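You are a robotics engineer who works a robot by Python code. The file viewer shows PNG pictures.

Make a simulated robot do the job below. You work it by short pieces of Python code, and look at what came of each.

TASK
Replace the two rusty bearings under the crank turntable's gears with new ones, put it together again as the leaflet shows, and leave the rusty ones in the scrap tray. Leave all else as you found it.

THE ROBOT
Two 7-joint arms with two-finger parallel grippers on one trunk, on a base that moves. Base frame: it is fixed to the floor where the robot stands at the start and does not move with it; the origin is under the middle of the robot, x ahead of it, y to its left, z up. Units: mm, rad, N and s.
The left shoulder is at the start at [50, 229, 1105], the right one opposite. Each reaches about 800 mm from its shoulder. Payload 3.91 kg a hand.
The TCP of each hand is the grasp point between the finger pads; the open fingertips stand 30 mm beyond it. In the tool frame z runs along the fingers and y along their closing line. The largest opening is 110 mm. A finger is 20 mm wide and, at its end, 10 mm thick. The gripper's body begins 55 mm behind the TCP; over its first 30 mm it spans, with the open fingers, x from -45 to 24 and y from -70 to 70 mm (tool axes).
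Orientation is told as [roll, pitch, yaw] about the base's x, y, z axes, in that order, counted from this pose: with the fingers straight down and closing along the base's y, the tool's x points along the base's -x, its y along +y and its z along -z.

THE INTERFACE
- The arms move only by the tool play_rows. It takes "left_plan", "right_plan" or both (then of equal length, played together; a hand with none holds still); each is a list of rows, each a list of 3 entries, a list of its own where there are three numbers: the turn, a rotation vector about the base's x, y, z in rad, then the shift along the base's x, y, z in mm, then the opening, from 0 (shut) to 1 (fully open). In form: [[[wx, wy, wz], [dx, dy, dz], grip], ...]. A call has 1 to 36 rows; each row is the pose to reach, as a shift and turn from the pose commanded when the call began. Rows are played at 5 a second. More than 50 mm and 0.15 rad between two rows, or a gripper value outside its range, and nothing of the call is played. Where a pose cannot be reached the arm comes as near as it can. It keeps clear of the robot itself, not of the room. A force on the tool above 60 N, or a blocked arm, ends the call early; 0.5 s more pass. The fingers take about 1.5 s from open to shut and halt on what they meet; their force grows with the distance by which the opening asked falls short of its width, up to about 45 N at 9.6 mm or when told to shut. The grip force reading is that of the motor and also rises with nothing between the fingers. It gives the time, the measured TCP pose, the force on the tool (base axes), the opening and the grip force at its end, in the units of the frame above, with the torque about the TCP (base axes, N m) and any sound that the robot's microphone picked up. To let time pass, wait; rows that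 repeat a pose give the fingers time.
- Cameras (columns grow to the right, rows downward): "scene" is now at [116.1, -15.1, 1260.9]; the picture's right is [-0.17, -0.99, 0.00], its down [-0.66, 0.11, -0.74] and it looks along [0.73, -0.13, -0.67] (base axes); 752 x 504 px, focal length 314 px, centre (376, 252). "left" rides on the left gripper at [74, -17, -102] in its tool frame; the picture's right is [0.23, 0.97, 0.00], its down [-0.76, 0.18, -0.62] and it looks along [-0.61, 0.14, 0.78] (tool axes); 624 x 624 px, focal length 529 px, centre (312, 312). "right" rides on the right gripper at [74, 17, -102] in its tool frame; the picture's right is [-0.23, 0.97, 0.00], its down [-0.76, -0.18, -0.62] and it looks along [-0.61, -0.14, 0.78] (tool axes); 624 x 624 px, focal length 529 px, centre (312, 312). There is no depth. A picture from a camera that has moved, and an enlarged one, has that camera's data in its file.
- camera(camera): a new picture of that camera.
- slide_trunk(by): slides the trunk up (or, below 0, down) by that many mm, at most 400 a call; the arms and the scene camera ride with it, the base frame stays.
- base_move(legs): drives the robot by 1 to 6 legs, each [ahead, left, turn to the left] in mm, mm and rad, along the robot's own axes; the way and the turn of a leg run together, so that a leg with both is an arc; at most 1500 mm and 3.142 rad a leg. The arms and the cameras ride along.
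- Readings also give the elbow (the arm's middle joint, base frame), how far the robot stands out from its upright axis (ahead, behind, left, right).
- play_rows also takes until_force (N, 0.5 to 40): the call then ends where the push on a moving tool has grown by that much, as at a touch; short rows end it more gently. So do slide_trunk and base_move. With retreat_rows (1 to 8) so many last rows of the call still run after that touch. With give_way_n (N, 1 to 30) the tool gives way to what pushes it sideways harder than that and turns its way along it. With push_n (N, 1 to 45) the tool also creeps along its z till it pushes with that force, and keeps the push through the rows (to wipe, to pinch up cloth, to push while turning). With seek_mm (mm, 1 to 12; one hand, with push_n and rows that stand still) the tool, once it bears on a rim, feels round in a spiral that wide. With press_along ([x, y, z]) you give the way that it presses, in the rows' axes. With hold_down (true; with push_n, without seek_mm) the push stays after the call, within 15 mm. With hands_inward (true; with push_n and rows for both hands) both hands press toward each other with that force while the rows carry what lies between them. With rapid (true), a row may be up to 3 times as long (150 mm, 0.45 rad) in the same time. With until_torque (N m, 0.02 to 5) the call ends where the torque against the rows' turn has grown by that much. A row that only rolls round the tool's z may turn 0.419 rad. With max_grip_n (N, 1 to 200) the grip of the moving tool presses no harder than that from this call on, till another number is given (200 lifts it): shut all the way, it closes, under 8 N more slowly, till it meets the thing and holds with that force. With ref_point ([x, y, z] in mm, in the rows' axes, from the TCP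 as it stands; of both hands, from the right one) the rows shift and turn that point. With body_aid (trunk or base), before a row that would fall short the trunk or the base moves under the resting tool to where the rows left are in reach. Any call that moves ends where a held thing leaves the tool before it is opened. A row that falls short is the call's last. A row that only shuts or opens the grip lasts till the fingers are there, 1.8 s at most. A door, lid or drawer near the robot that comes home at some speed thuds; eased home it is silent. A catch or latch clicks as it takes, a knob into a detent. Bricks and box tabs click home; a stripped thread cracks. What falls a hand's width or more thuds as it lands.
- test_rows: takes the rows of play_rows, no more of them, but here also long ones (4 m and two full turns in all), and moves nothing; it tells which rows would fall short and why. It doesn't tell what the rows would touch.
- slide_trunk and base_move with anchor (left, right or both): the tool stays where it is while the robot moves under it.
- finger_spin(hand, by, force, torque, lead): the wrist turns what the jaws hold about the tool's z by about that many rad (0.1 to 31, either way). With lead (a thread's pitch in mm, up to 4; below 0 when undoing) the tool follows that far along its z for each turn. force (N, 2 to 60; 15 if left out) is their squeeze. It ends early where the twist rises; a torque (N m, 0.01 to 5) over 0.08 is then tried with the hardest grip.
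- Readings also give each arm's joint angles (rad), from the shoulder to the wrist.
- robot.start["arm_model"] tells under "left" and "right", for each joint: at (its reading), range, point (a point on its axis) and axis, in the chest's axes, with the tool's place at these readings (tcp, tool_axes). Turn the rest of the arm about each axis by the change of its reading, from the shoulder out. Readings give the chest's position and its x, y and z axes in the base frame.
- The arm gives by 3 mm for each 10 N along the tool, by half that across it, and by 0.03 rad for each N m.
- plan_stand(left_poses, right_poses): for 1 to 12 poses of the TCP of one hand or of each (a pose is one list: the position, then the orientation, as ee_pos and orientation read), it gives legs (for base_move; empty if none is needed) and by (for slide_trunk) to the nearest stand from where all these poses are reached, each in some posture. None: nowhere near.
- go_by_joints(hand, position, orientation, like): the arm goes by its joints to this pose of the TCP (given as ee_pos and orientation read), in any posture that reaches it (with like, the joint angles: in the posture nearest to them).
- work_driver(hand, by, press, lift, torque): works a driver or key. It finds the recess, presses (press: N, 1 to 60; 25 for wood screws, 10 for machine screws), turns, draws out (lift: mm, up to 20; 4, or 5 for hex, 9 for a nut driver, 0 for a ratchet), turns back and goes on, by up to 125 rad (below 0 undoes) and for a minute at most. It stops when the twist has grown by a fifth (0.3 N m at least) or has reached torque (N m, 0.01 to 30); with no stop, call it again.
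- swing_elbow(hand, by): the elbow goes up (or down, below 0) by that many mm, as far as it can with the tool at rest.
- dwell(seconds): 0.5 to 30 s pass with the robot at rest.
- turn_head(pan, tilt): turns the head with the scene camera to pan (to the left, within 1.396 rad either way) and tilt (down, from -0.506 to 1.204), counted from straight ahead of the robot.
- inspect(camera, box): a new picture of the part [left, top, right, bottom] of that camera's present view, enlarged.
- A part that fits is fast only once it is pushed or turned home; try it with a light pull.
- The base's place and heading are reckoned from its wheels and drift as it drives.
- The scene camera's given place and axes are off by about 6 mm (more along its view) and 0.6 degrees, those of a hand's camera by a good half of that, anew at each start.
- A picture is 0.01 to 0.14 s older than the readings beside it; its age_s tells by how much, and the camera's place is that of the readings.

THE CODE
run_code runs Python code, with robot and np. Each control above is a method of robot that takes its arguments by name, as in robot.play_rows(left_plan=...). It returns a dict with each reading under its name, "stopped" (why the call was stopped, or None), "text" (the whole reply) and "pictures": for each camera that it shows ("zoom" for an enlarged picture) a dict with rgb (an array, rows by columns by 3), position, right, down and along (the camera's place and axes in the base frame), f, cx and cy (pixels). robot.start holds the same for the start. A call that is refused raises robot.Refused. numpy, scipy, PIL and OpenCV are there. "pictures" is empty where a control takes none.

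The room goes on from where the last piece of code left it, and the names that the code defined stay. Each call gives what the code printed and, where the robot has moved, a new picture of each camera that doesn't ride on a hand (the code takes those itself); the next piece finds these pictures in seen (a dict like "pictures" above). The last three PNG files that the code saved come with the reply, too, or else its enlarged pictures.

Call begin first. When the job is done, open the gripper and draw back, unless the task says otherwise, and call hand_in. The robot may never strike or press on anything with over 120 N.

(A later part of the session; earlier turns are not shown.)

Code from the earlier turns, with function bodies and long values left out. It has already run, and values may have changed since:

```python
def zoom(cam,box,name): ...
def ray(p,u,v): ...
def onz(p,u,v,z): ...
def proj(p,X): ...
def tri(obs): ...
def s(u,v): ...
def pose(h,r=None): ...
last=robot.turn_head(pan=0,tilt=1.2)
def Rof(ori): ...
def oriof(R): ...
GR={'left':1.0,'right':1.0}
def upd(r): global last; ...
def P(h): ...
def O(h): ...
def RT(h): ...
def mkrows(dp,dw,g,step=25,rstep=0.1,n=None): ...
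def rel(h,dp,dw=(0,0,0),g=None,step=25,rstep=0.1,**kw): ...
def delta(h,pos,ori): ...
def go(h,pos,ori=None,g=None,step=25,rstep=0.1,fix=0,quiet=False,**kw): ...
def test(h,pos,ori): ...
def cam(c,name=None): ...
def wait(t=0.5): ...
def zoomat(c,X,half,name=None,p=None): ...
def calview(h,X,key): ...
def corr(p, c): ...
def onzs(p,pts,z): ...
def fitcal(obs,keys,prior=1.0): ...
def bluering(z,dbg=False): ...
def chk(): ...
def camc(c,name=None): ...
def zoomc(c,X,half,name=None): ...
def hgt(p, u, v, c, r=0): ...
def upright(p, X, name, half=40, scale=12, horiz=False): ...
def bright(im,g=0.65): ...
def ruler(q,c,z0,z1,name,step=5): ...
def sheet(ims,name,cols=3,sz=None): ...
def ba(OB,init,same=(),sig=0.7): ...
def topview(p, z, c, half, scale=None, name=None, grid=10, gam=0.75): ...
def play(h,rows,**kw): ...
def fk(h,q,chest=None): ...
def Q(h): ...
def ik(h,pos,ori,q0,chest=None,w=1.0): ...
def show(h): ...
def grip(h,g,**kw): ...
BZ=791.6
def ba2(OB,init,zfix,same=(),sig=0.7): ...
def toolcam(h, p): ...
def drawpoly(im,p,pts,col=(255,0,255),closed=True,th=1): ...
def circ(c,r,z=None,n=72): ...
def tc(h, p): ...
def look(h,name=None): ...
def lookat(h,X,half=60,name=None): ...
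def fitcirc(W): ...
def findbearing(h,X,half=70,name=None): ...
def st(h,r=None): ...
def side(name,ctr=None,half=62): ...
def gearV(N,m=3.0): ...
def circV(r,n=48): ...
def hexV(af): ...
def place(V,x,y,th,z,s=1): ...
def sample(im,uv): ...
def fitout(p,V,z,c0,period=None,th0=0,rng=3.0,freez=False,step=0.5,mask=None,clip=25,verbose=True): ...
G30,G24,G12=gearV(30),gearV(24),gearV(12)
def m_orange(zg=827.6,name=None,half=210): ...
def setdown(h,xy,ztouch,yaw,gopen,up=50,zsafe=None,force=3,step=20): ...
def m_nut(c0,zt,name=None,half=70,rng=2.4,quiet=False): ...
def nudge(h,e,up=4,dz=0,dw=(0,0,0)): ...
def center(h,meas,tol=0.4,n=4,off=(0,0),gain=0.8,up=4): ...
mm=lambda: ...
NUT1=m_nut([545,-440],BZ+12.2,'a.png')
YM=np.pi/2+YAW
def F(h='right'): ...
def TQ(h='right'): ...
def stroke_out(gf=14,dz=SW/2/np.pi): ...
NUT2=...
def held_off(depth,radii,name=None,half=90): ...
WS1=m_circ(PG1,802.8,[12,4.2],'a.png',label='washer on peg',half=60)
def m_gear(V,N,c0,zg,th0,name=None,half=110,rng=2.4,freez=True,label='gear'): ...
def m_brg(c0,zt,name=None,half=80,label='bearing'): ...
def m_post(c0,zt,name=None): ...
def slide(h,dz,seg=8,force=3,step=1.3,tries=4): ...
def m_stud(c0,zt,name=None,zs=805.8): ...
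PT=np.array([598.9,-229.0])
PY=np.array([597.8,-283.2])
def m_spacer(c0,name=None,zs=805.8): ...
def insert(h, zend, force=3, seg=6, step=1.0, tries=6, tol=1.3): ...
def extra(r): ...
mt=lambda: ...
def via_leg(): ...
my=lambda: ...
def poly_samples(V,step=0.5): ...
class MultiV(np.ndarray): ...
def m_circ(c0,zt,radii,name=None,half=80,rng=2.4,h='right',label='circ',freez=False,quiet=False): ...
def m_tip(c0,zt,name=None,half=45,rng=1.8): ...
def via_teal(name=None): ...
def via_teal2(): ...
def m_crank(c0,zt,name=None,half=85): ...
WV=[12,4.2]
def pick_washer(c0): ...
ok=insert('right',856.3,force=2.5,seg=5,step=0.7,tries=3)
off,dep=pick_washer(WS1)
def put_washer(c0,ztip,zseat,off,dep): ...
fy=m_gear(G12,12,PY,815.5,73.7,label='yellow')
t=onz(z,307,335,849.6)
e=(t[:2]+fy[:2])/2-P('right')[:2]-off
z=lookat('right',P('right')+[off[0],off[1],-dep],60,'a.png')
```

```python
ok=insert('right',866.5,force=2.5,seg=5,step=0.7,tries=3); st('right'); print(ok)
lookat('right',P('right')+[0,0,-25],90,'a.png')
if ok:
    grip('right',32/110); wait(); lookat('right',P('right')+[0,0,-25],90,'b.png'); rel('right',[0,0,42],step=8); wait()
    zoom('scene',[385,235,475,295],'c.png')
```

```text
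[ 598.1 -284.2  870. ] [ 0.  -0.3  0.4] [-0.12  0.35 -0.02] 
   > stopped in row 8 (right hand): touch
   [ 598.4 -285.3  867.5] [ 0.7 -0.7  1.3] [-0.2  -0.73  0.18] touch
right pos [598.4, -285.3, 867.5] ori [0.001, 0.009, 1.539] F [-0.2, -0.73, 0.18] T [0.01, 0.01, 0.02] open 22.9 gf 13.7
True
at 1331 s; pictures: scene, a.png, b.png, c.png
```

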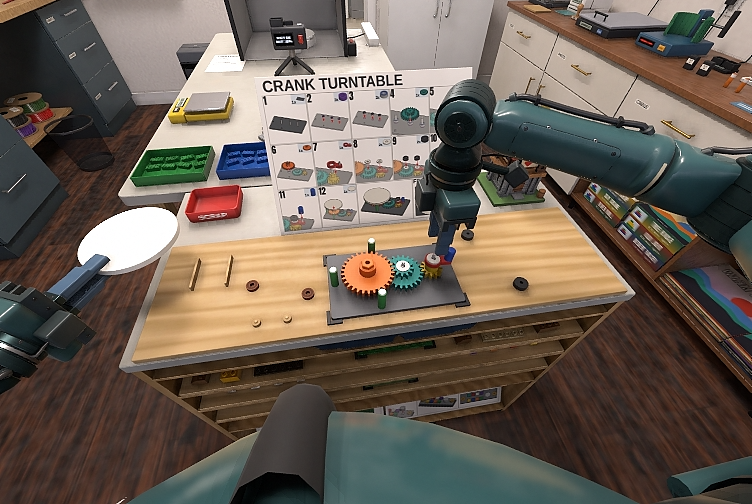

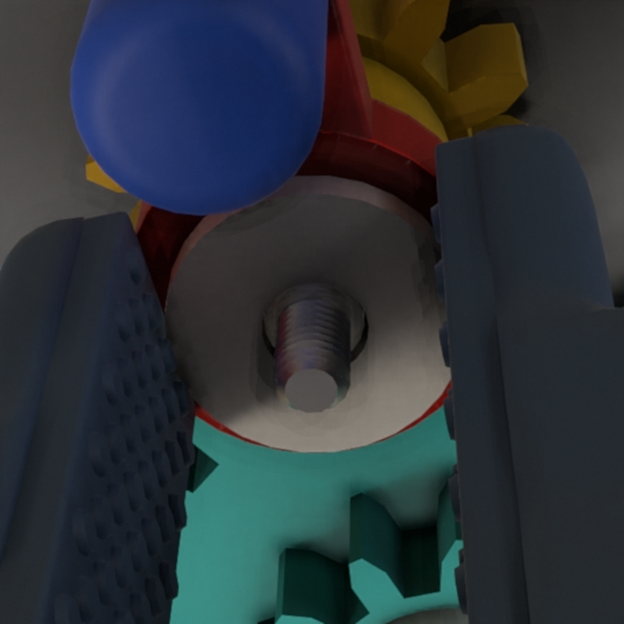

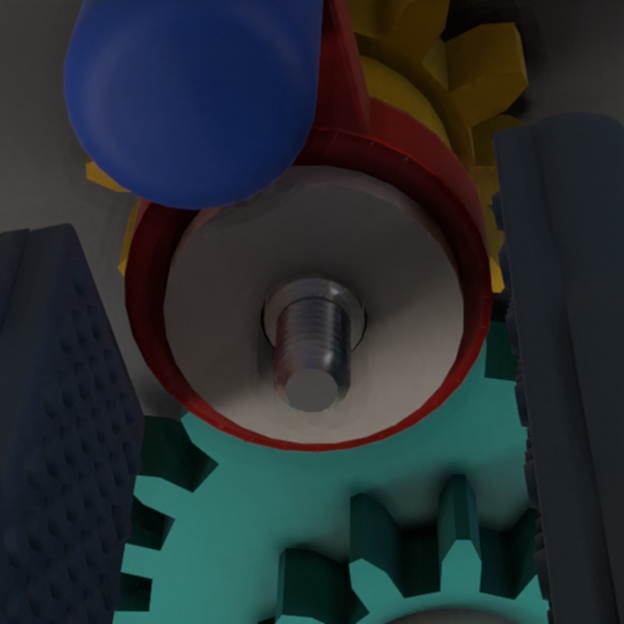

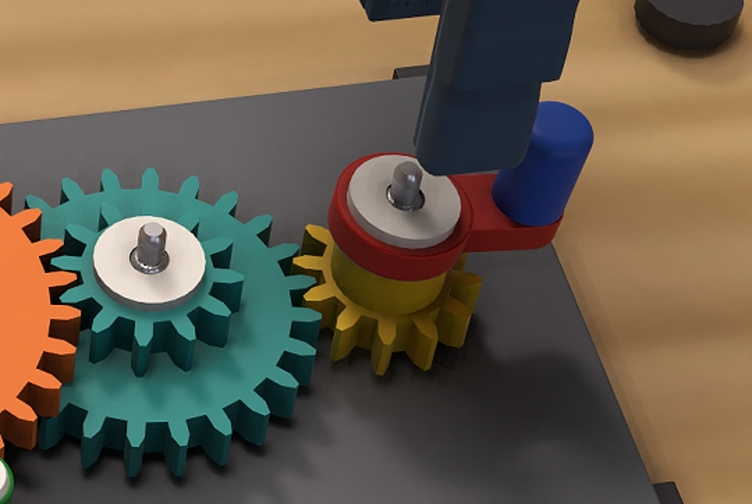

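```python
NV=[3.25,12.8]
def m_nut(c0,zt,name=None,half=85,label='nut'): return m_circ(c0,zt,NV,name,half,rng=2.4,label=label)
def pick_nut(c0,yaw):
    go('right',[*c0[:2],865],[0,0,yaw],g=38/110,step=12,quiet=True); wait()
    f=m_nut(c0,BZ+12.2); e=f[:2]-P('right')[:2]; assert np.linalg.norm(e)<5
    rel('right',[e[0],e[1],826-P('right')[2]],step=4,until_force=2.5); wait()
    f=center('right',lambda:m_nut(c0,BZ+12.2),tol=0.6,n=4,up=3)
    d0=P('right')[2]-BZ-12.2
    grip('right',0.0,max_grip_n=22); wait(); st('right')
    rel('right',[0,0,12],step=3); rel('right',[0,0,72],step=12); wait()
    f=m_circ(P('right'),P('right')[2]-d0,NV,'b.png',label='held',half=85,freez=True); print('depth by reading',d0)
    return f[:2]-P('right')[:2],P('right')[2]-f[3]
go('right',[*NUT1[:2],910],[0,0,YM],g=38/110,step=18,quiet=True)
off,dep=pick_nut(NUT1,YM)
go('right',[PT[0],PT[1]+4,912],[0,0,YM],step=18,quiet=True); wait()
w=m_circ(PT,829.4,WV,'c.png',label='washer',half=60); t=m_tip(w[:2],839.5,'a.png',rng=0.6)
```

```text
nut [ 544.402 -438.455] 803.8 | rel TCP [-2.098  1.545] -62.6
nut [ 546.254 -439.837] 803.8 | rel TCP [ 0.054 -1.037] -20.5
nut [ 545.06  -439.115] 803.8 | rel TCP [0.66  0.085] -21.2
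nut [ 545.265 -439.984] 803.8 | rel TCP [-0.735 -0.284] -20.5
nut [ 545.677 -439.887] 803.8 | rel TCP [0.077 0.213] -20.6
right pos [545.6, -440.1, 824.4] ori [0.0, 0.0, 1.553] F [-0.06, -0.27, 0.04] T [0.02, 0.03, -0.03] open 24.3 gf 21.1
held [ 545.218 -438.685] 885.87 | rel TCP [0.718 1.415] -22.33
depth by reading 20.599999999999955
washer [ 600.172 -229.893] 829.4 | rel TCP [ 2.472 -5.293] -82.9
stud tip [ 599.824 -229.764] 839.5 | rel TCP [ 2.124 -5.164] -72.8
at 1351 s; pictures: scene, b.png, c.png, a.png
```

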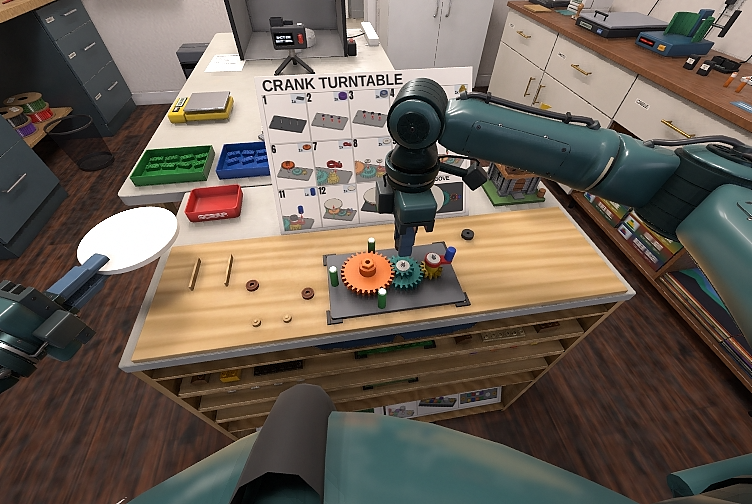

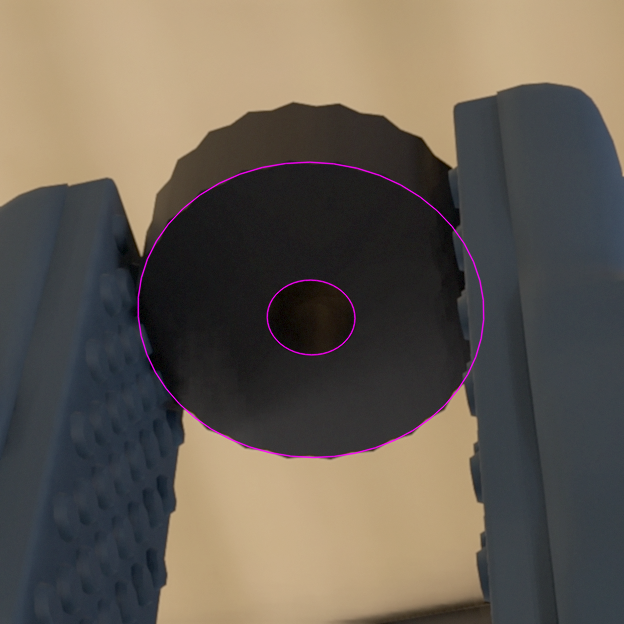

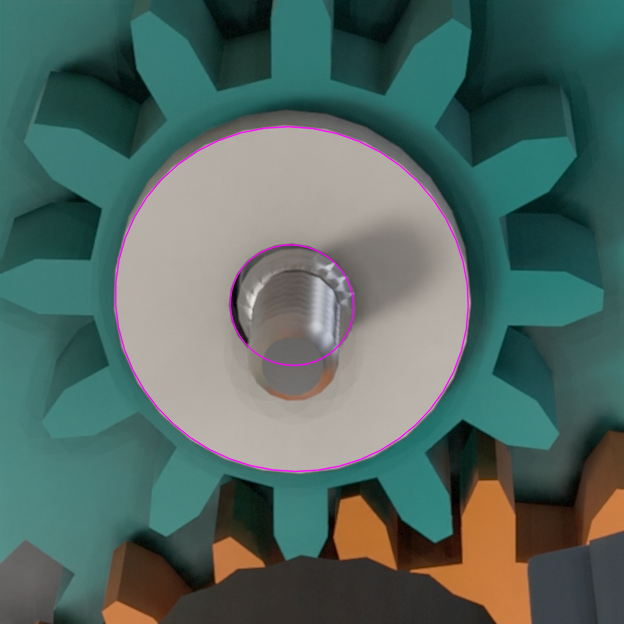

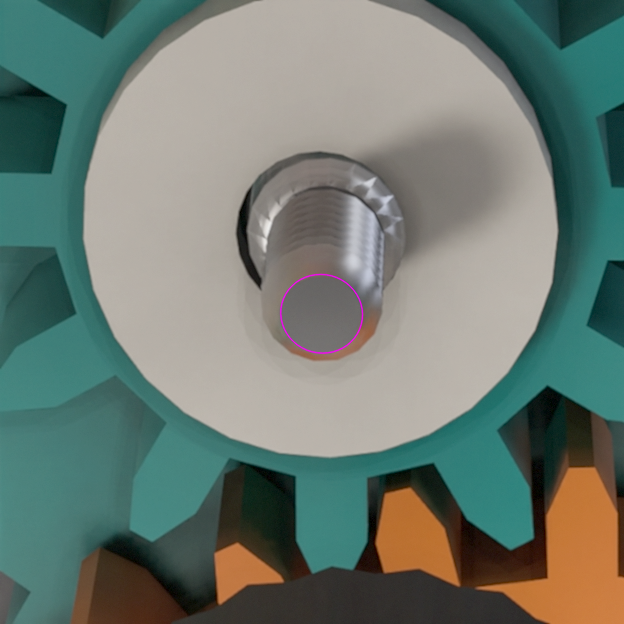

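```python
off=np.array([0.45,0.6]); dep=21.3; dw_=w[:2]-t[:2]
e=t[:2]-P('right')[:2]-off
rel('right',[e[0],e[1],0]); rel('right',[0,0,879-P('right')[2]],step=5,until_force=2.5); wait()
def via_washer(c0,zw,name=None):
    w_=m_circ(c0,zw,[12],name,half=75,rng=1.8,quiet=True); o=np.r_[w_[:2]-dw_,0,0]; print('stud rel TCP',o[:2]-P('right')[:2],'want',off); return o
f=center('right',lambda:via_washer(w[:2],829.4,'a.png'),off=off,tol=0.45,n=4,up=3)
r=rel('right',[0,0,-13],step=0.7,until_force=2.5); print(r['right_ft_force']); wait(); st('right'); via_washer(w[:2],829.4,'b.png');
```

```text
stud rel TCP [-1.315  0.154] want [0.45 0.6 ]
stud rel TCP [-0.288  1.056] want [0.45 0.6 ]
stud rel TCP [0.402 0.531] want [0.45 0.6 ]
   > stopped in row 17 (right hand): touch
[-0.8, 0.8, -0.3]
right pos [598.9, -231.1, 870.9] ori [0.0, -0.006, 1.548] F [-0.49, 0.82, -0.54] T [0.06, 0.03, 0.02] open 24.3 gf 20.8
stud rel TCP [-0.272  0.034] want [0.45 0.6 ]
at 1362 s; pictures: scene, a.png, b.png
```

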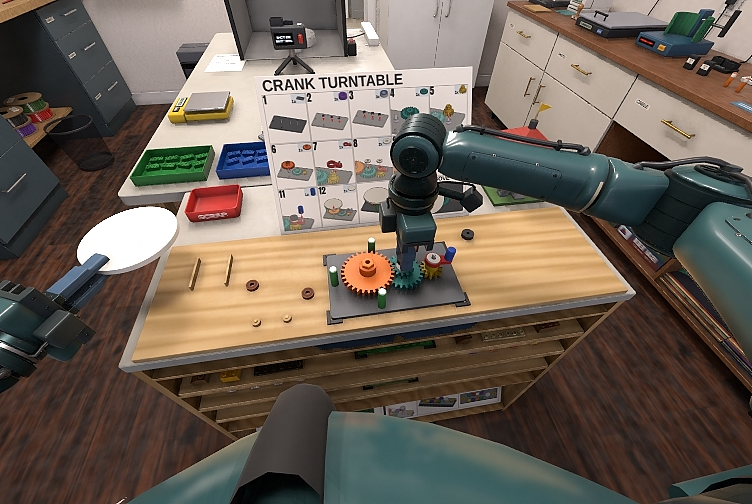

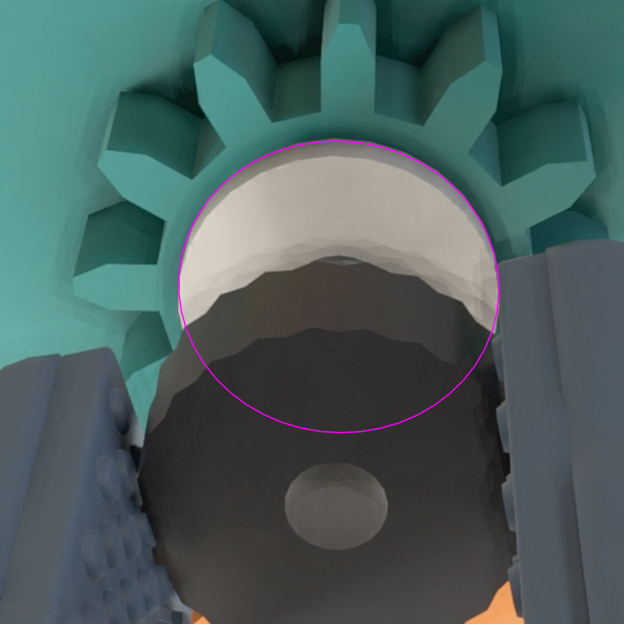

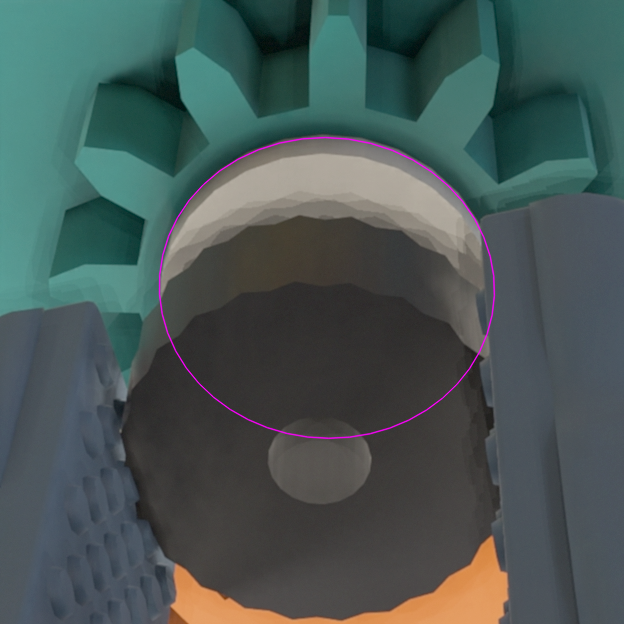

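```python
rel('right',[-0.2,0.4,0]); wait(); st('right')
for i in range(2):
    r=rel('right',[0,0,-4],step=0.5,until_force=3); print(r['right_ft_force']); wait(); st('right')
    f=F(); 
    if np.linalg.norm(f[:2])>0.8: rel('right',[f[0]/6.7,f[1]/6.7,0]); wait(); st('right')
lookat('right',P('right')+[0,0,-25],90,'a.png'); zoom('scene',[370,240,450,294],'b.png');
```

```text
right pos [598.9, -231.1, 871.0] ori [0.0, -0.006, 1.548] F [-0.44, 0.91, 0.12] T [0.0, -0.04, 0.02] open 24.3 gf 21.2
   > stopped in row 8 (right hand): touch
[0.5, 1.3, -0.7]
right pos [598.1, -230.8, 867.5] ori [0.001, -0.002, 1.546] F [0.6, 1.27, -0.83] T [0.03, 0.05, -0.02] open 24.3 gf 21.2
right pos [598.1, -230.8, 867.5] ori [0.001, -0.002, 1.546] F [0.62, 2.41, 0.1] T [0.05, -0.01, 0.0] open 24.3 gf 20.3
   > stopped in row 6 (right hand): touch
[-0.7, 0.5, -0.6]
right pos [598.3, -230.8, 867.5] ori [0.003, 0.0, 1.546] F [-1.3, 0.61, 0.54] T [0.02, 0.0, 0.01] open 24.3 gf 21.4
right pos [598.2, -230.7, 867.5] ori [0.001, 0.001, 1.544] F [-1.14, -2.43, 0.61] T [0.0, 0.03, 0.01] open 24.3 gf 20.6
at 1369 s; pictures: scene, a.png, b.png
```

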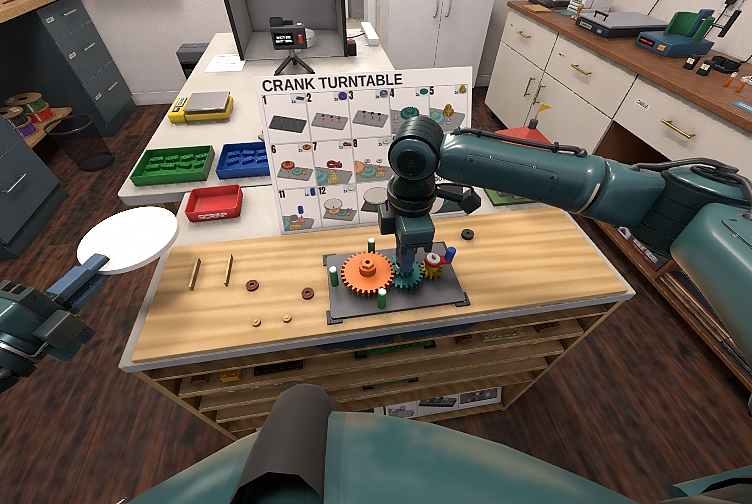

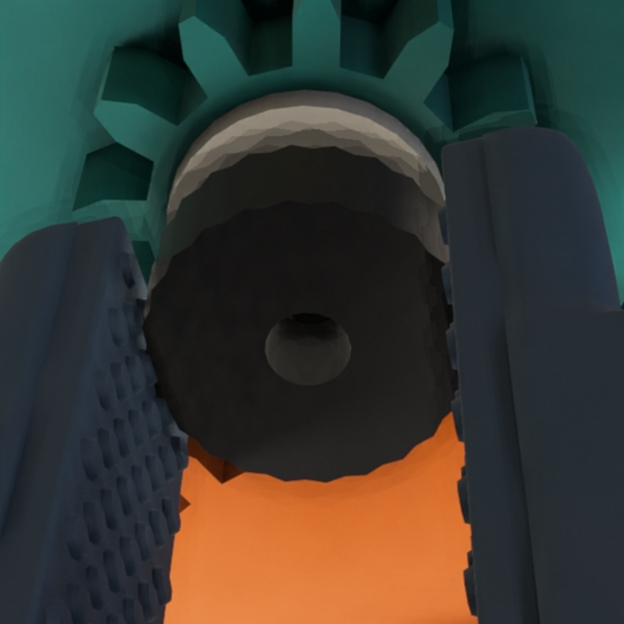

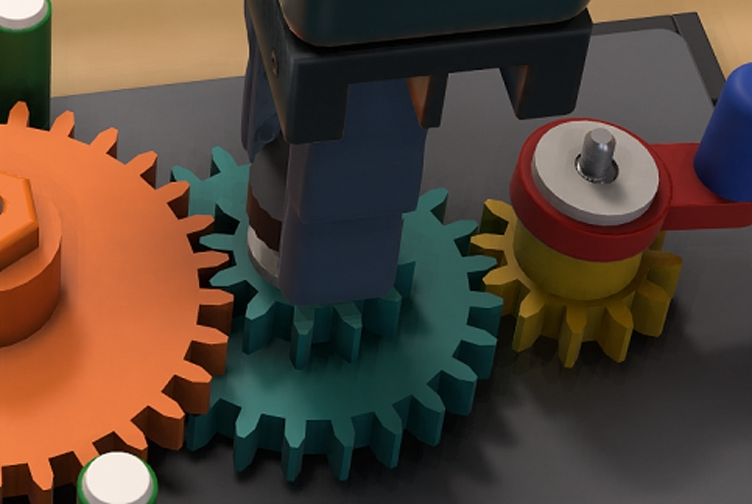

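```python
rel('right',[-0.1,-0.25,-0.7]); wait(); st('right')
TIN=0
for i in range(3):
    r=rel('right',[0,0,-0.15],[0,0,-0.95],rstep=0.08,until_torque=0.15,ref_point=[0.3,0.3,-25.0]) if False else rel('right',[0,0,-0.15],[0,0,-0.95],rstep=0.08,until_torque=0.2)
    TIN+=0.95; wait(); st('right')
    if r['stopped']: break
lookat('right',P('right')+[0,0,-25],90,'a.png');
```

```text
right pos [598.2, -230.7, 867.5] ori [0.001, 0.001, 1.546] F [-0.41, -0.78, -0.14] T [-0.02, 0.05, -0.01] open 24.3 gf 20.9
right pos [597.9, -230.8, 867.3] ori [0.002, -0.003, 0.594] F [0.47, 2.86, -0.02] T [-0.04, 0.03, 0.04] open 24.3 gf 20.8
right pos [597.8, -230.5, 867.2] ori [0.003, -0.003, -0.349] F [1.34, 3.27, 0.59] T [0.0, -0.01, 0.03] open 24.3 gf 20.5
right pos [598.5, -228.4, 868.2] ori [0.001, -0.002, -1.309] F [0.7, 3.12, 0.58] T [0.03, -0.01, 0.0] open 24.3 gf 20.7
at 1380 s; pictures: scene, a.png
```

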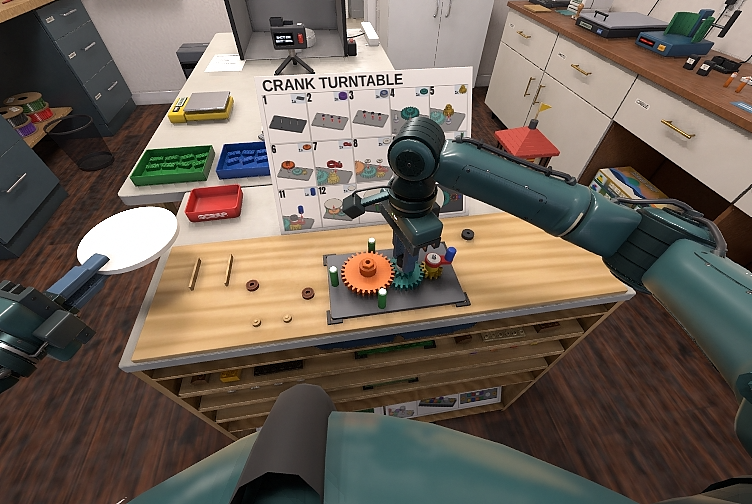

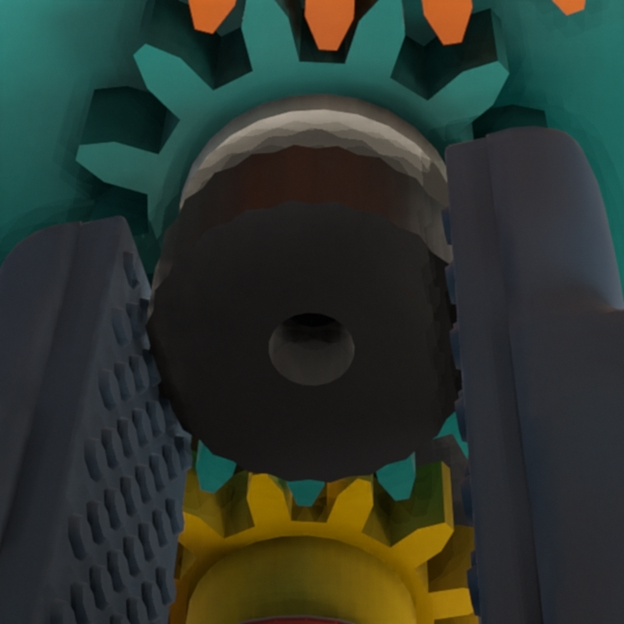

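```python
grip('right',38/110); wait(); rel('right',[0,0,0],[0,0,2.85],rstep=0.14); wait(); show('right')
if last['right_elbow'][2]<1080:
    rel('right',[0,0,25],step=6); upd(robot.swing_elbow(hand='right',by=float(1110-last['right_elbow'][2]))); show('right'); rel('right',[0,0,-24],step=4,until_force=2.5); wait()
ZN=846.4
f=center('right',lambda:m_nut(PT,ZN,'a.png',half=90),tol=0.5,n=4,up=3); st('right')
r=upd(robot.finger_spin(hand='right',by=14,force=15,lead=1.0)); extra(r); st('right'); GR['right']=38/110
wait(); lookat('right',P('right')+[0,0,-25],90,'b.png');
```

```text
right [ 1.253  0.609 -1.363  1.747  1.318 -1.63  -0.443] elbow [447.7, -490.8, 1043.6] chest z 1122.3
right [ 1.578  0.623 -1.702  1.763  1.55  -1.44  -0.403] elbow [454.2, -490.1, 1120.6] chest z 1120.9
nut [ 599.062 -229.486] 846.4 | rel TCP [0.462 1.214] -21.4
nut [ 599.83  -228.662] 846.4 | rel TCP [ 1.13  -0.062] -21.8
nut [ 598.862 -228.964] 846.4 | rel TCP [-0.238 -0.564] -21.7
nut [ 599.097 -228.705] 846.4 | rel TCP [-1.003 -0.605] -21.2
nut [ 599.417 -229.822] 846.4 | rel TCP [0.717 0.578] -21.1
right pos [598.7, -230.4, 867.5] ori [-0.005, -0.004, 1.548] F [-0.12, 0.25, -0.02] T [0.02, -0.02, -0.02] open 38.2 gf 0.0
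   > fingers rolled: 13.998
   > strokes: 6
right pos [599.9, -229.9, 866.7] ori [0.003, -0.009, 0.097] F [-0.05, -0.03, -0.12] T [-0.01, 0.03, 0.03] open 38.7 gf 0.0
at 1445 s; pictures: scene, a.png, b.png
```

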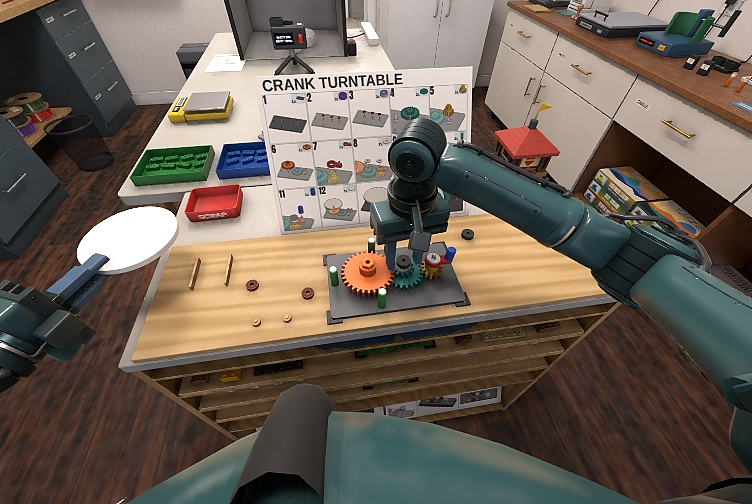

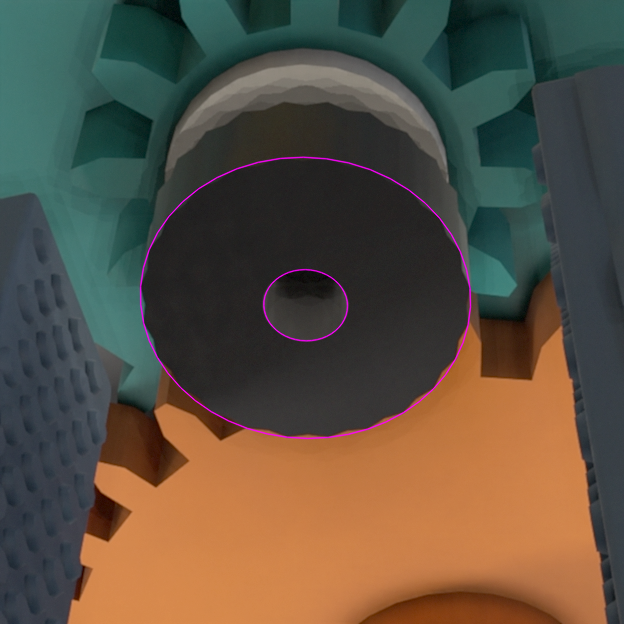

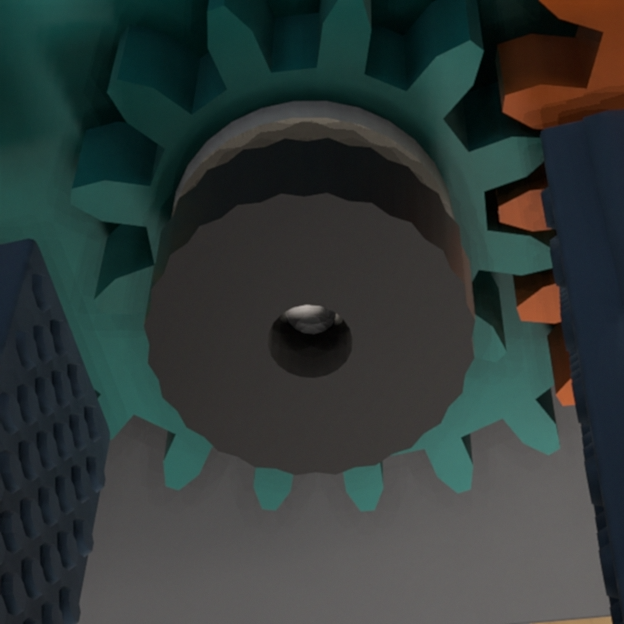

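```python
r=upd(robot.finger_spin(hand='right',by=13,force=15,lead=1.0)); extra(r); st('right'); show('right')
wait(); f=m_nut(PT,842.9,'a.png',half=90)
```

```text
> fingers rolled: 9.111
   > strokes: 8
   > stopped: it turns too hard, or the strokes slip, at about 0.63 N m
right pos [598.1, -229.5, 863.7] ori [-0.003, 0.0, 2.488] F [-0.03, 0.11, 0.14] T [-0.02, -0.04, 0.0] open 38.9 gf 0.1
right [ 1.14   0.579 -1.218  1.74   1.234 -1.724 -1.417] elbow [443.3, -482.4, 1014.1] chest z 1119.3
nut [ 597.761 -228.678] 842.9 | rel TCP [-0.339  0.822] -20.8
at 1504 s; pictures: scene, a.png
```

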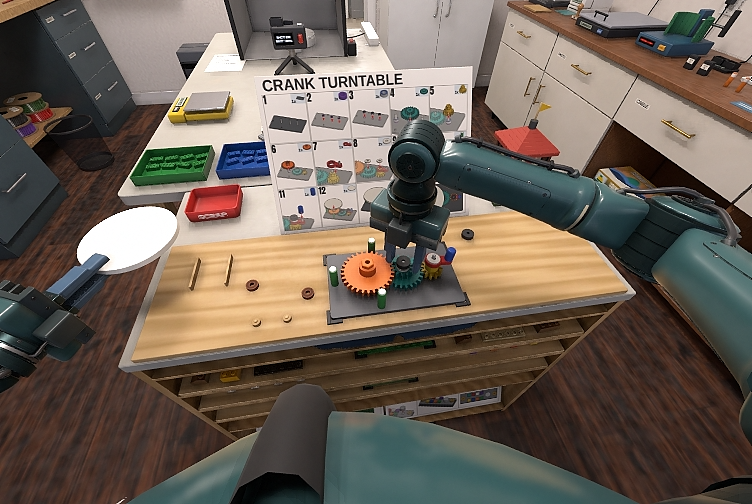

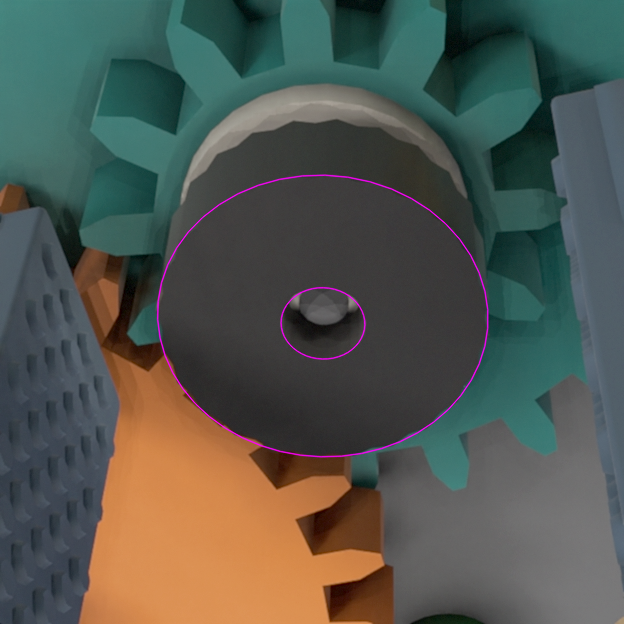

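```python
grip('right',0.0,max_grip_n=35); wait(); st('right')
for i in range(3):
    rel('right',[0,0,0],[0,0,-0.008]); wait(); st('right')
    if abs(TQ()[2])>0.3: break
print([l for l in last['text'].split('\n') if 'sound' in l.lower()])
grip('right',38/110); wait(); rel('right',[0,0,48],step=8)
upd(robot.swing_elbow(hand='right',by=float(1110-last['right_elbow'][2]))); show('right')
go('right',[640,-360,912],[0,0,YM],step=18,quiet=True)
go('right',[*NUT2[:2],905],[0,0,YM],step=18,quiet=True)
off,dep=pick_nut(NUT2,YM)
```

```text
right pos [598.1, -229.6, 863.6] ori [-0.001, -0.001, 2.49] F [-0.18, -0.18, 0.4] T [-0.01, -0.02, 0.08] open 24.3 gf 28.3
right pos [598.1, -229.6, 863.6] ori [-0.001, 0.0, 2.49] F [-0.11, 0.15, 0.08] T [0.0, 0.02, 0.14] open 24.3 gf 28.3
right pos [598.1, -229.6, 863.6] ori [-0.002, -0.001, 2.483] F [0.11, -0.36, -0.17] T [-0.02, 0.01, 0.19] open 24.3 gf 28.5
right pos [598.1, -229.5, 863.6] ori [0.002, -0.002, 2.476] F [-0.04, -0.74, 0.48] T [-0.1, 0.07, 0.36] open 24.3 gf 28.4
[]
right [ 1.543  0.628 -1.578  1.761  1.548 -1.545 -1.333] elbow [455.8, -496.2, 1108.8] chest z 1116.6
nut [ 680.702 -390.069] 803.8 | rel TCP [0.502 0.031] -61.0
nut [ 681.694 -389.672] 803.8 | rel TCP [-1.406 -0.372] -21.8
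nut [ 681.254 -390.01 ] 803.8 | rel TCP [-0.346 -0.21 ] -22.1
right pos [681.7, -389.9, 825.8] ori [-0.003, -0.001, 1.549] F [-0.13, -0.21, 0.05] T [0.02, -0.05, 0.0] open 24.0 gf 20.4
held [ 681.995 -392.154] 887.04 | rel TCP [ 0.495 -0.454] -21.96
depth by reading 22.099999999999955
at 1527 s; pictures: scene, b.png
```

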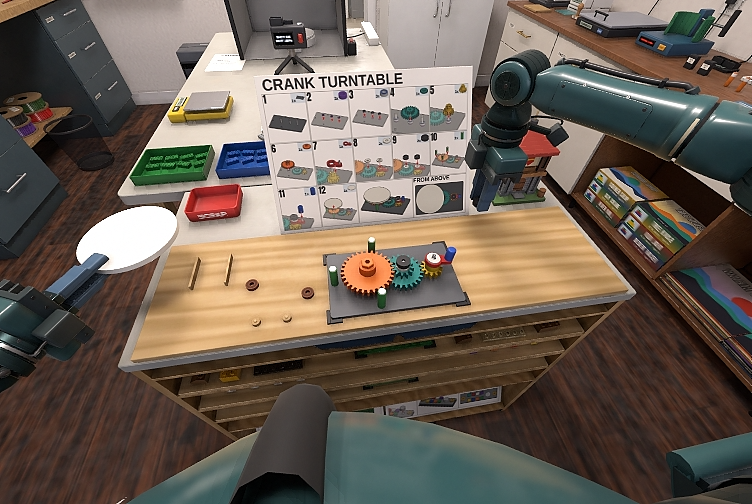

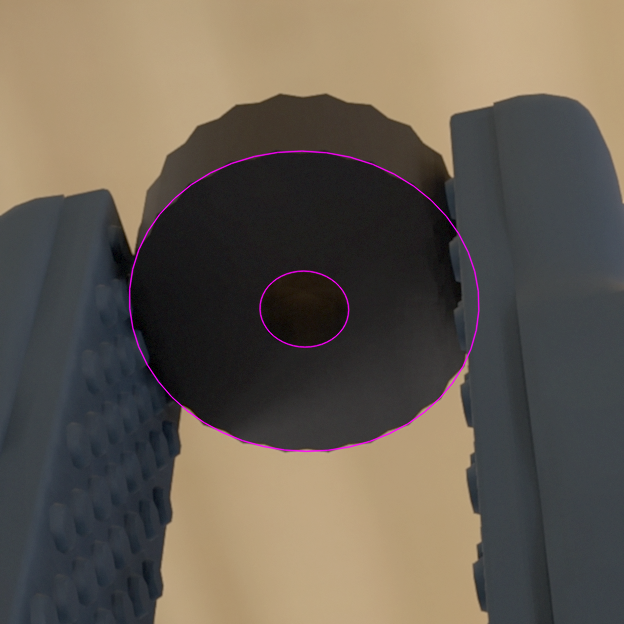

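```python
Y0=2.2
go('right',[PY[0]-4,PY[1]+3,922],[0,0,Y0],step=15,quiet=True); wait()
f=m_circ(P('right'),P('right')[2]-22,NV,label='held',half=85); off=f[:2]-P('right')[:2]; dep=22
fy=m_gear(G12,12,PY,815.5,73,'b.png',label='yellow',half=75); t=m_tip(fy[:2],fy[3]+34,'a.png',rng=0.6); look('right','c.png');
```

```text
held [ 593.063 -280.957] 900.1 | rel TCP [ 0.563 -0.057] -22.0
yellow [ 597.638 -284.365] th 72.44 z 815.83 | rel TCP [ 5.138 -3.465] -106.27
stud tip [ 597.366 -283.814] 849.83 | rel TCP [ 4.866 -2.914] -72.27
at 1530 s; pictures: scene, b.png, a.png, c.png
```

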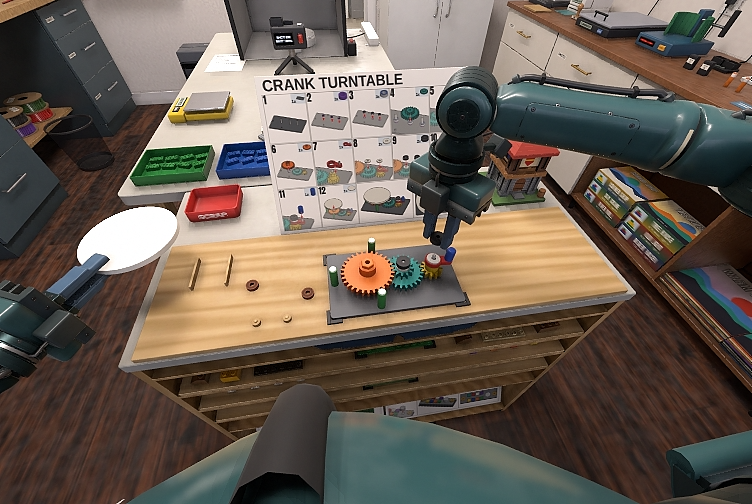

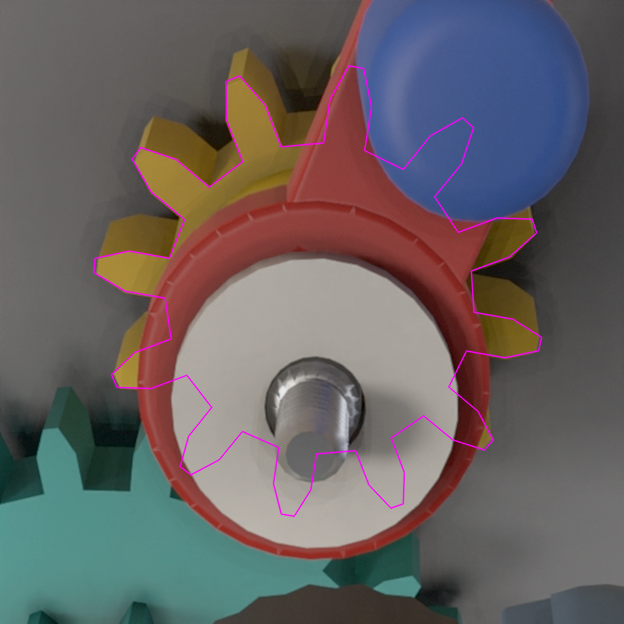

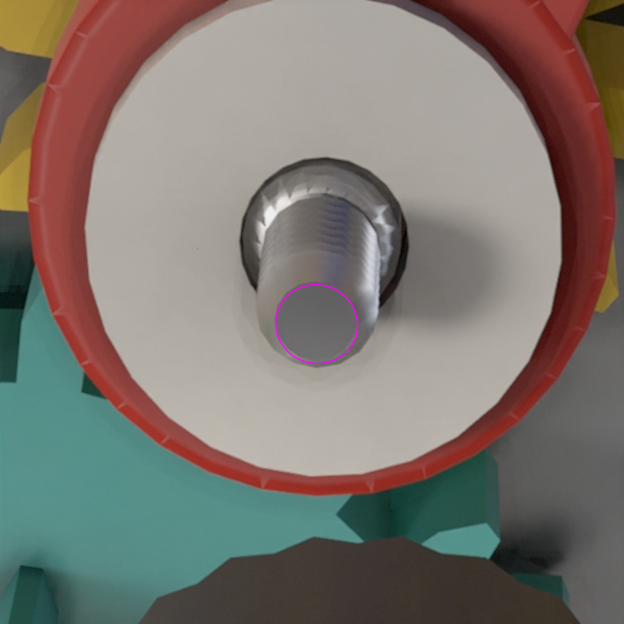

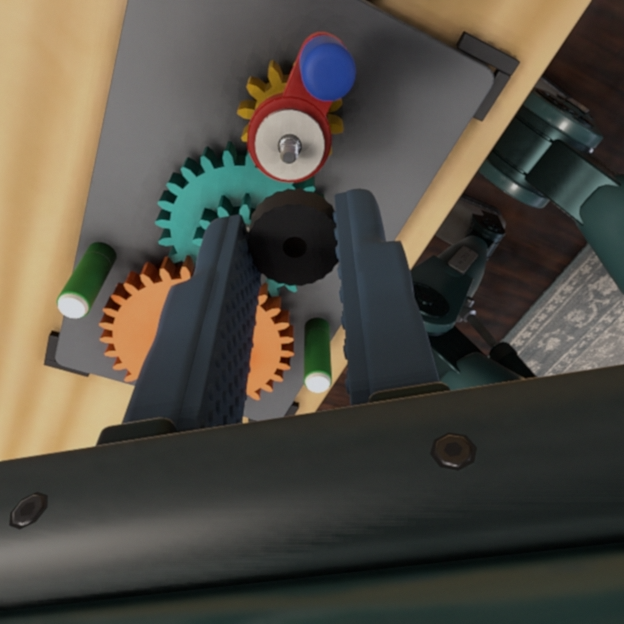

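```python
dg=t[:2]-fy[:2]; e=t[:2]-P('right')[:2]-off
rel('right',[e[0],e[1],0]); rel('right',[0,0,889-P('right')[2]],step=5,until_force=2.5); wait()
def via_yellow(name=None):
    g=m_gear(G12,12,PY,815.5,72.5,name,label='yellow',half=85); o=np.r_[g[:2]+dg,0,0]; print('   stud rel TCP',o[:2]-P('right')[:2],'want',off); return o
f=center('right',lambda:via_yellow('a.png'),off=off,tol=0.5,n=4,up=3)
ok=insert('right',878.5,force=2.5,seg=6,step=0.6,tries=3); print(ok); st('right'); via_yellow('b.png');
```

```text
yellow [ 597.847 -284.886] th 72.56 z 815.38 | rel TCP [ 0.447 -2.286] -72.22
   stud rel TCP [ 0.174 -1.734] want [ 0.563 -0.057]
yellow [ 596.086 -282.283] th 72.57 z 815.03 | rel TCP [ 0.286 -0.883] -73.07
   stud rel TCP [ 0.013 -0.331] want [ 0.563 -0.057]
yellow [ 597.947 -283.202] th 72.21 z 815.59 | rel TCP [1.447 0.098] -73.61
   stud rel TCP [1.174 0.649] want [ 0.563 -0.057]
yellow [ 597.686 -284.752] th 72.42 z 815.77 | rel TCP [-0.014 -1.052] -72.73
   stud rel TCP [-0.286 -0.501] want [ 0.563 -0.057]
yellow [ 597.621 -283.326] th 72.31 z 814.46 | rel TCP [1.721 0.074] -73.54
   stud rel TCP [1.448 0.626] want [ 0.563 -0.057]
   [ 597.  -282.5  883.2] [ 0.1 -0.2  0.2] [ 0.18  0.21 -0.48] 
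   > stopped in row 8 (right hand): touch
   [ 595.4 -283.   880.4] [ 1.7 -0.3 -2. ] [ 0.93  0.1  -1.75] touch
   > stopped in row 5 (right hand): touch
   [ 597.2 -282.8  877.5] [ 0.4 -0.4  0.9] [-0.17 -0.38  0.02] touch
True
right pos [597.2, -282.8, 877.5] ori [0.0, 0.0, 2.198] F [-0.17, -0.38, 0.02] T [-0.01, -0.01, -0.01] open 24.0 gf 20.9
yellow [ 597.915 -283.7  ] th 72.62 z 814.52 | rel TCP [ 0.715 -0.9  ] -62.98
   stud rel TCP [ 0.442 -0.349] want [ 0.563 -0.057]
at 1546 s; pictures: scene, a.png, b.png
```

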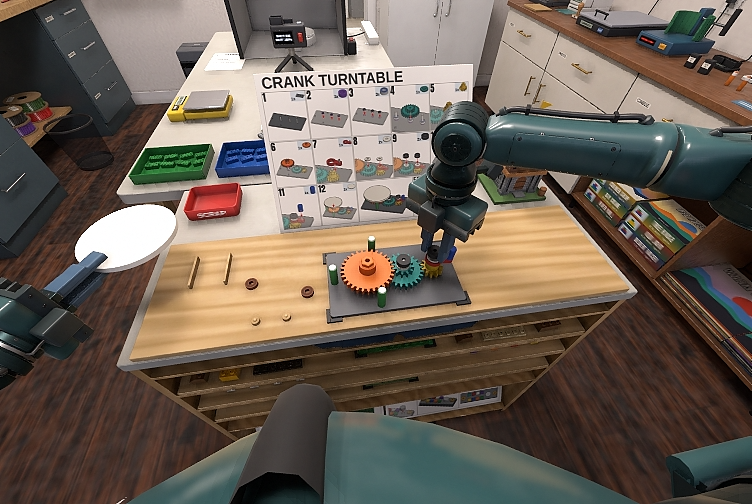

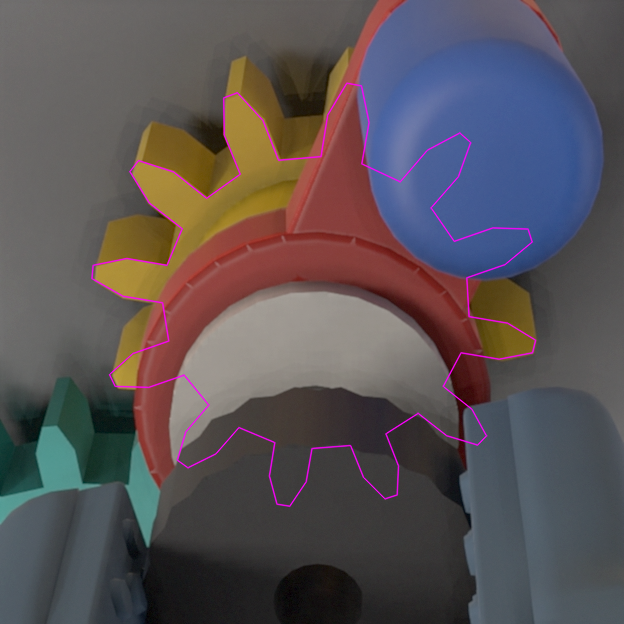

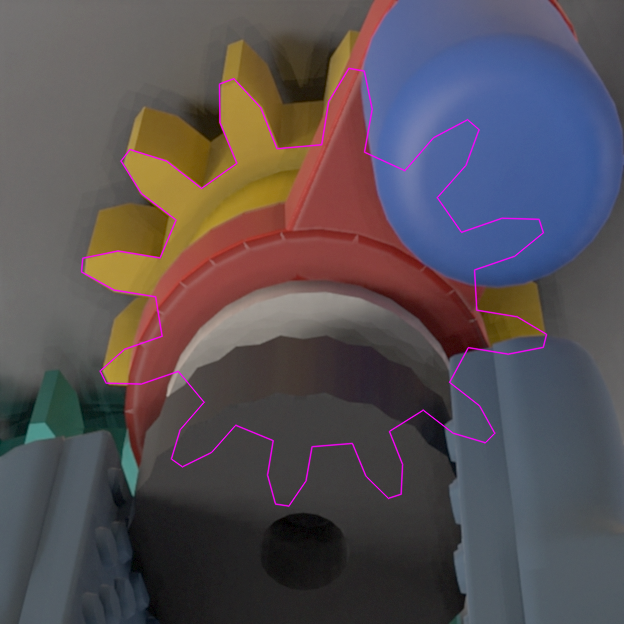

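```python
SW=1.34
def stroke_in(gf=14,first=False,rstep=0.1,tq=0.15,push=0.0):
    if not first:
        r=rel('right',[0,0,0],[0,0,SW],rstep=0.14)
        if r['stopped']: return False
        grip('right',0.0,max_grip_n=gf)
    if push: rel('right',[0,0,-push])
    r=rel('right',[0,0,-SW/2/np.pi],[0,0,-SW],rstep=rstep,until_torque=tq)
    print(P('right'),O('right'),F(),TQ(),last['right_opening'])
    return not r['stopped'] and np.linalg.norm(F())<12
TIN=0
for i in range(6):
    ok=stroke_in(first=(i==0),push=0.7 if i<3 else 0); TIN+=SW
    if not ok: break
    grip('right',35/110)
    if i<3: rel('right',[0,0,0.7])
wait(); f=m_nut(PY,P('right')[2]-22,'a.png',half=90); g=m_gear(G12,12,PY,815.5,72.5,label='yellow',half=85)
```

```text
[ 597.3 -282.   877.5] [-0.004 -0.002  0.861] [2.4 0.3 2.1] [ 0.03 -0.08  0.03] 24.0
[ 597.2 -281.6  877.3] [-0.002 -0.002  0.855] [ 3.3 -0.1  1.2] [-0.01 -0.05  0.04] 24.9
[ 596.6 -283.5  877.6] [-0.002 -0.007  0.854] [ 4.9 -0.9  1. ] [0.03 0.01 0.04] 24.2
[ 599.4 -283.6  876. ] [-0.002 -0.003  0.859] [ 3.4  0.6 -0.4] [ 0.08 -0.03  0.03] 24.7
[ 597.8 -283.3  876.8] [ 0.004 -0.005  0.86 ] [ 2.4  2.8 -0.7] [ 0.   -0.18  0.01] 24.5
[ 596.9 -282.6  877.3] [0.002 0.003 0.859] [ 2.1 -2.  -0.6] [-0.11 -0.11  0.04] 24.7
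nut [ 598.052 -284.162] 854.1 | rel TCP [ 1.652 -1.162] -22.0
yellow [ 597.512 -284.683] th 72.83 z 814.72 | rel TCP [ 1.112 -1.683] -61.38
at 1591 s; pictures: scene, a.png
```

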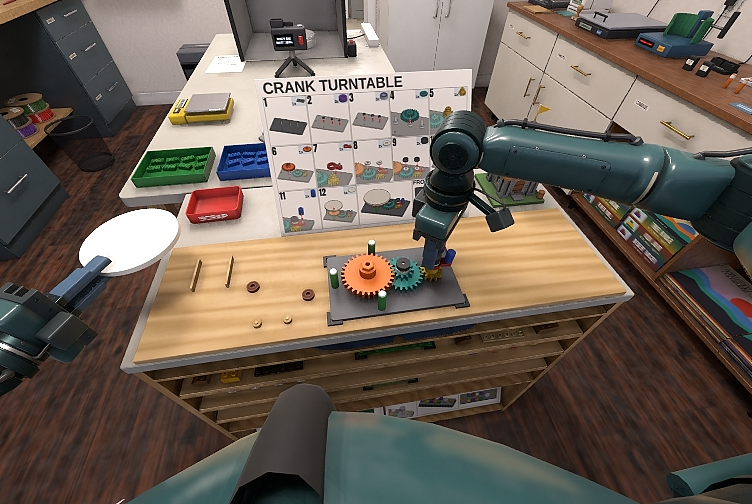

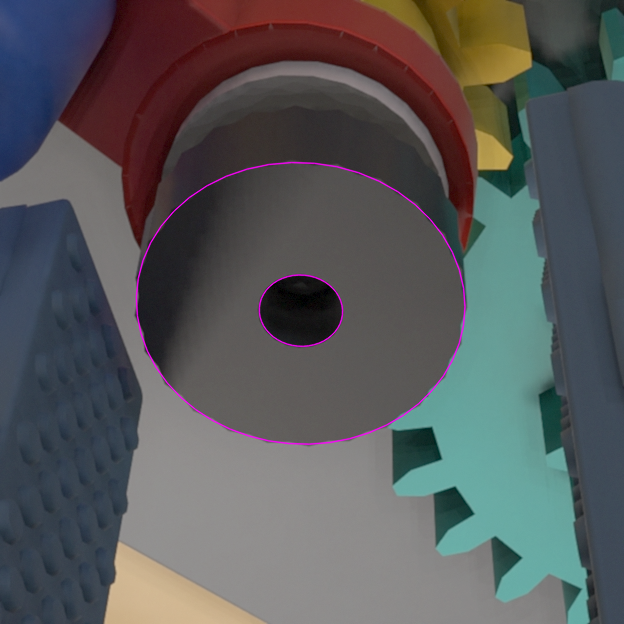

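```python
rel('right',[0.5,-0.1,0])
for i in range(17):
    ok=stroke_in(rstep=0.1 if TIN<21 else 0.05); TIN+=SW
    if not ok: break
    grip('right',35/110)
wait(); print(TIN); st('right'); show('right'); lookat('right',P('right')+[0,0,-25],90,'a.png');
```

```text
[ 596.9 -283.6  876.2] [ 0.003 -0.004  0.862] [0.  1.3 0.2] [-0.02  0.01 -0.01] 24.4
[ 595.5 -283.8  875.7] [0.    0.    0.857] [ 2.4 -1.1  0.2] [-0.05 -0.04  0.01] 25.1
[ 596.5 -284.4  875. ] [-0.001 -0.004  0.858] [ 3.1  0.3 -0.5] [-0.01 -0.09  0.02] 24.5
[ 596.5 -282.8  876.5] [0.001 0.003 0.854] [ 1.5 -2.2 -0.3] [-0.04  0.    0.04] 24.6
[ 596.8 -283.4  875.6] [-0.001 -0.002  0.856] [ 2.4  0.2 -0.5] [0.06 0.   0.02] 24.9
[ 596.3 -282.9  874.8] [0.004 0.002 0.859] [-0.9 -0.2  0.2] [0.03 0.   0.06] 24.3
[ 597.7 -283.7  875.8] [0.003 0.001 0.855] [0.5 2.4 1.7] [0.07 0.01 0.01] 24.9
[ 595.4 -283.2  874.6] [ 0.    -0.001  0.861] [1.3 2.8 0.3] [0.   0.06 0.04] 24.2
[ 596.  -281.7  875.7] [ 0.001 -0.001  0.856] [ 2.3 -0.8 -0.5] [-0.02  0.03  0.02] 24.9
[ 595.7 -281.8  875.6] [-0.002 -0.002  0.86 ] [ 2.9 -1.5  2.4] [-0.01  0.03  0.05] 24.2
[ 595.9 -281.9  875.8] [0.003 0.006 0.862] [-2.7 -0.9  0.1] [ 0.02 -0.02  0.05] 24.7
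[ 596.3 -283.   874.3] [0.   0.   0.86] [ 3.6 -1.   0.2] [ 0.02 -0.02  0.04] 24.5
   > stopped in row 23 (right hand): the torque grew by the amount asked; the commanded pose is now the measured one
[ 597.8 -283.2  873.2] [0.005 0.003 1.081] [ 0.2 -0.2  0.3] [ 0.    0.02 -0.01] 24.7
25.46
right pos [597.8, -283.2, 873.2] ori [0.005, 0.003, 1.081] F [-0.6, -0.39, 0.25] T [0.02, 0.0, -0.01] open 24.7 gf 12.6
right [ 1.374  0.764 -1.48   1.792  1.426 -1.562 -0.056] elbow [422.6, -530.7, 1074.7] chest z 1116.2
at 1695 s; pictures: scene, a.png
```

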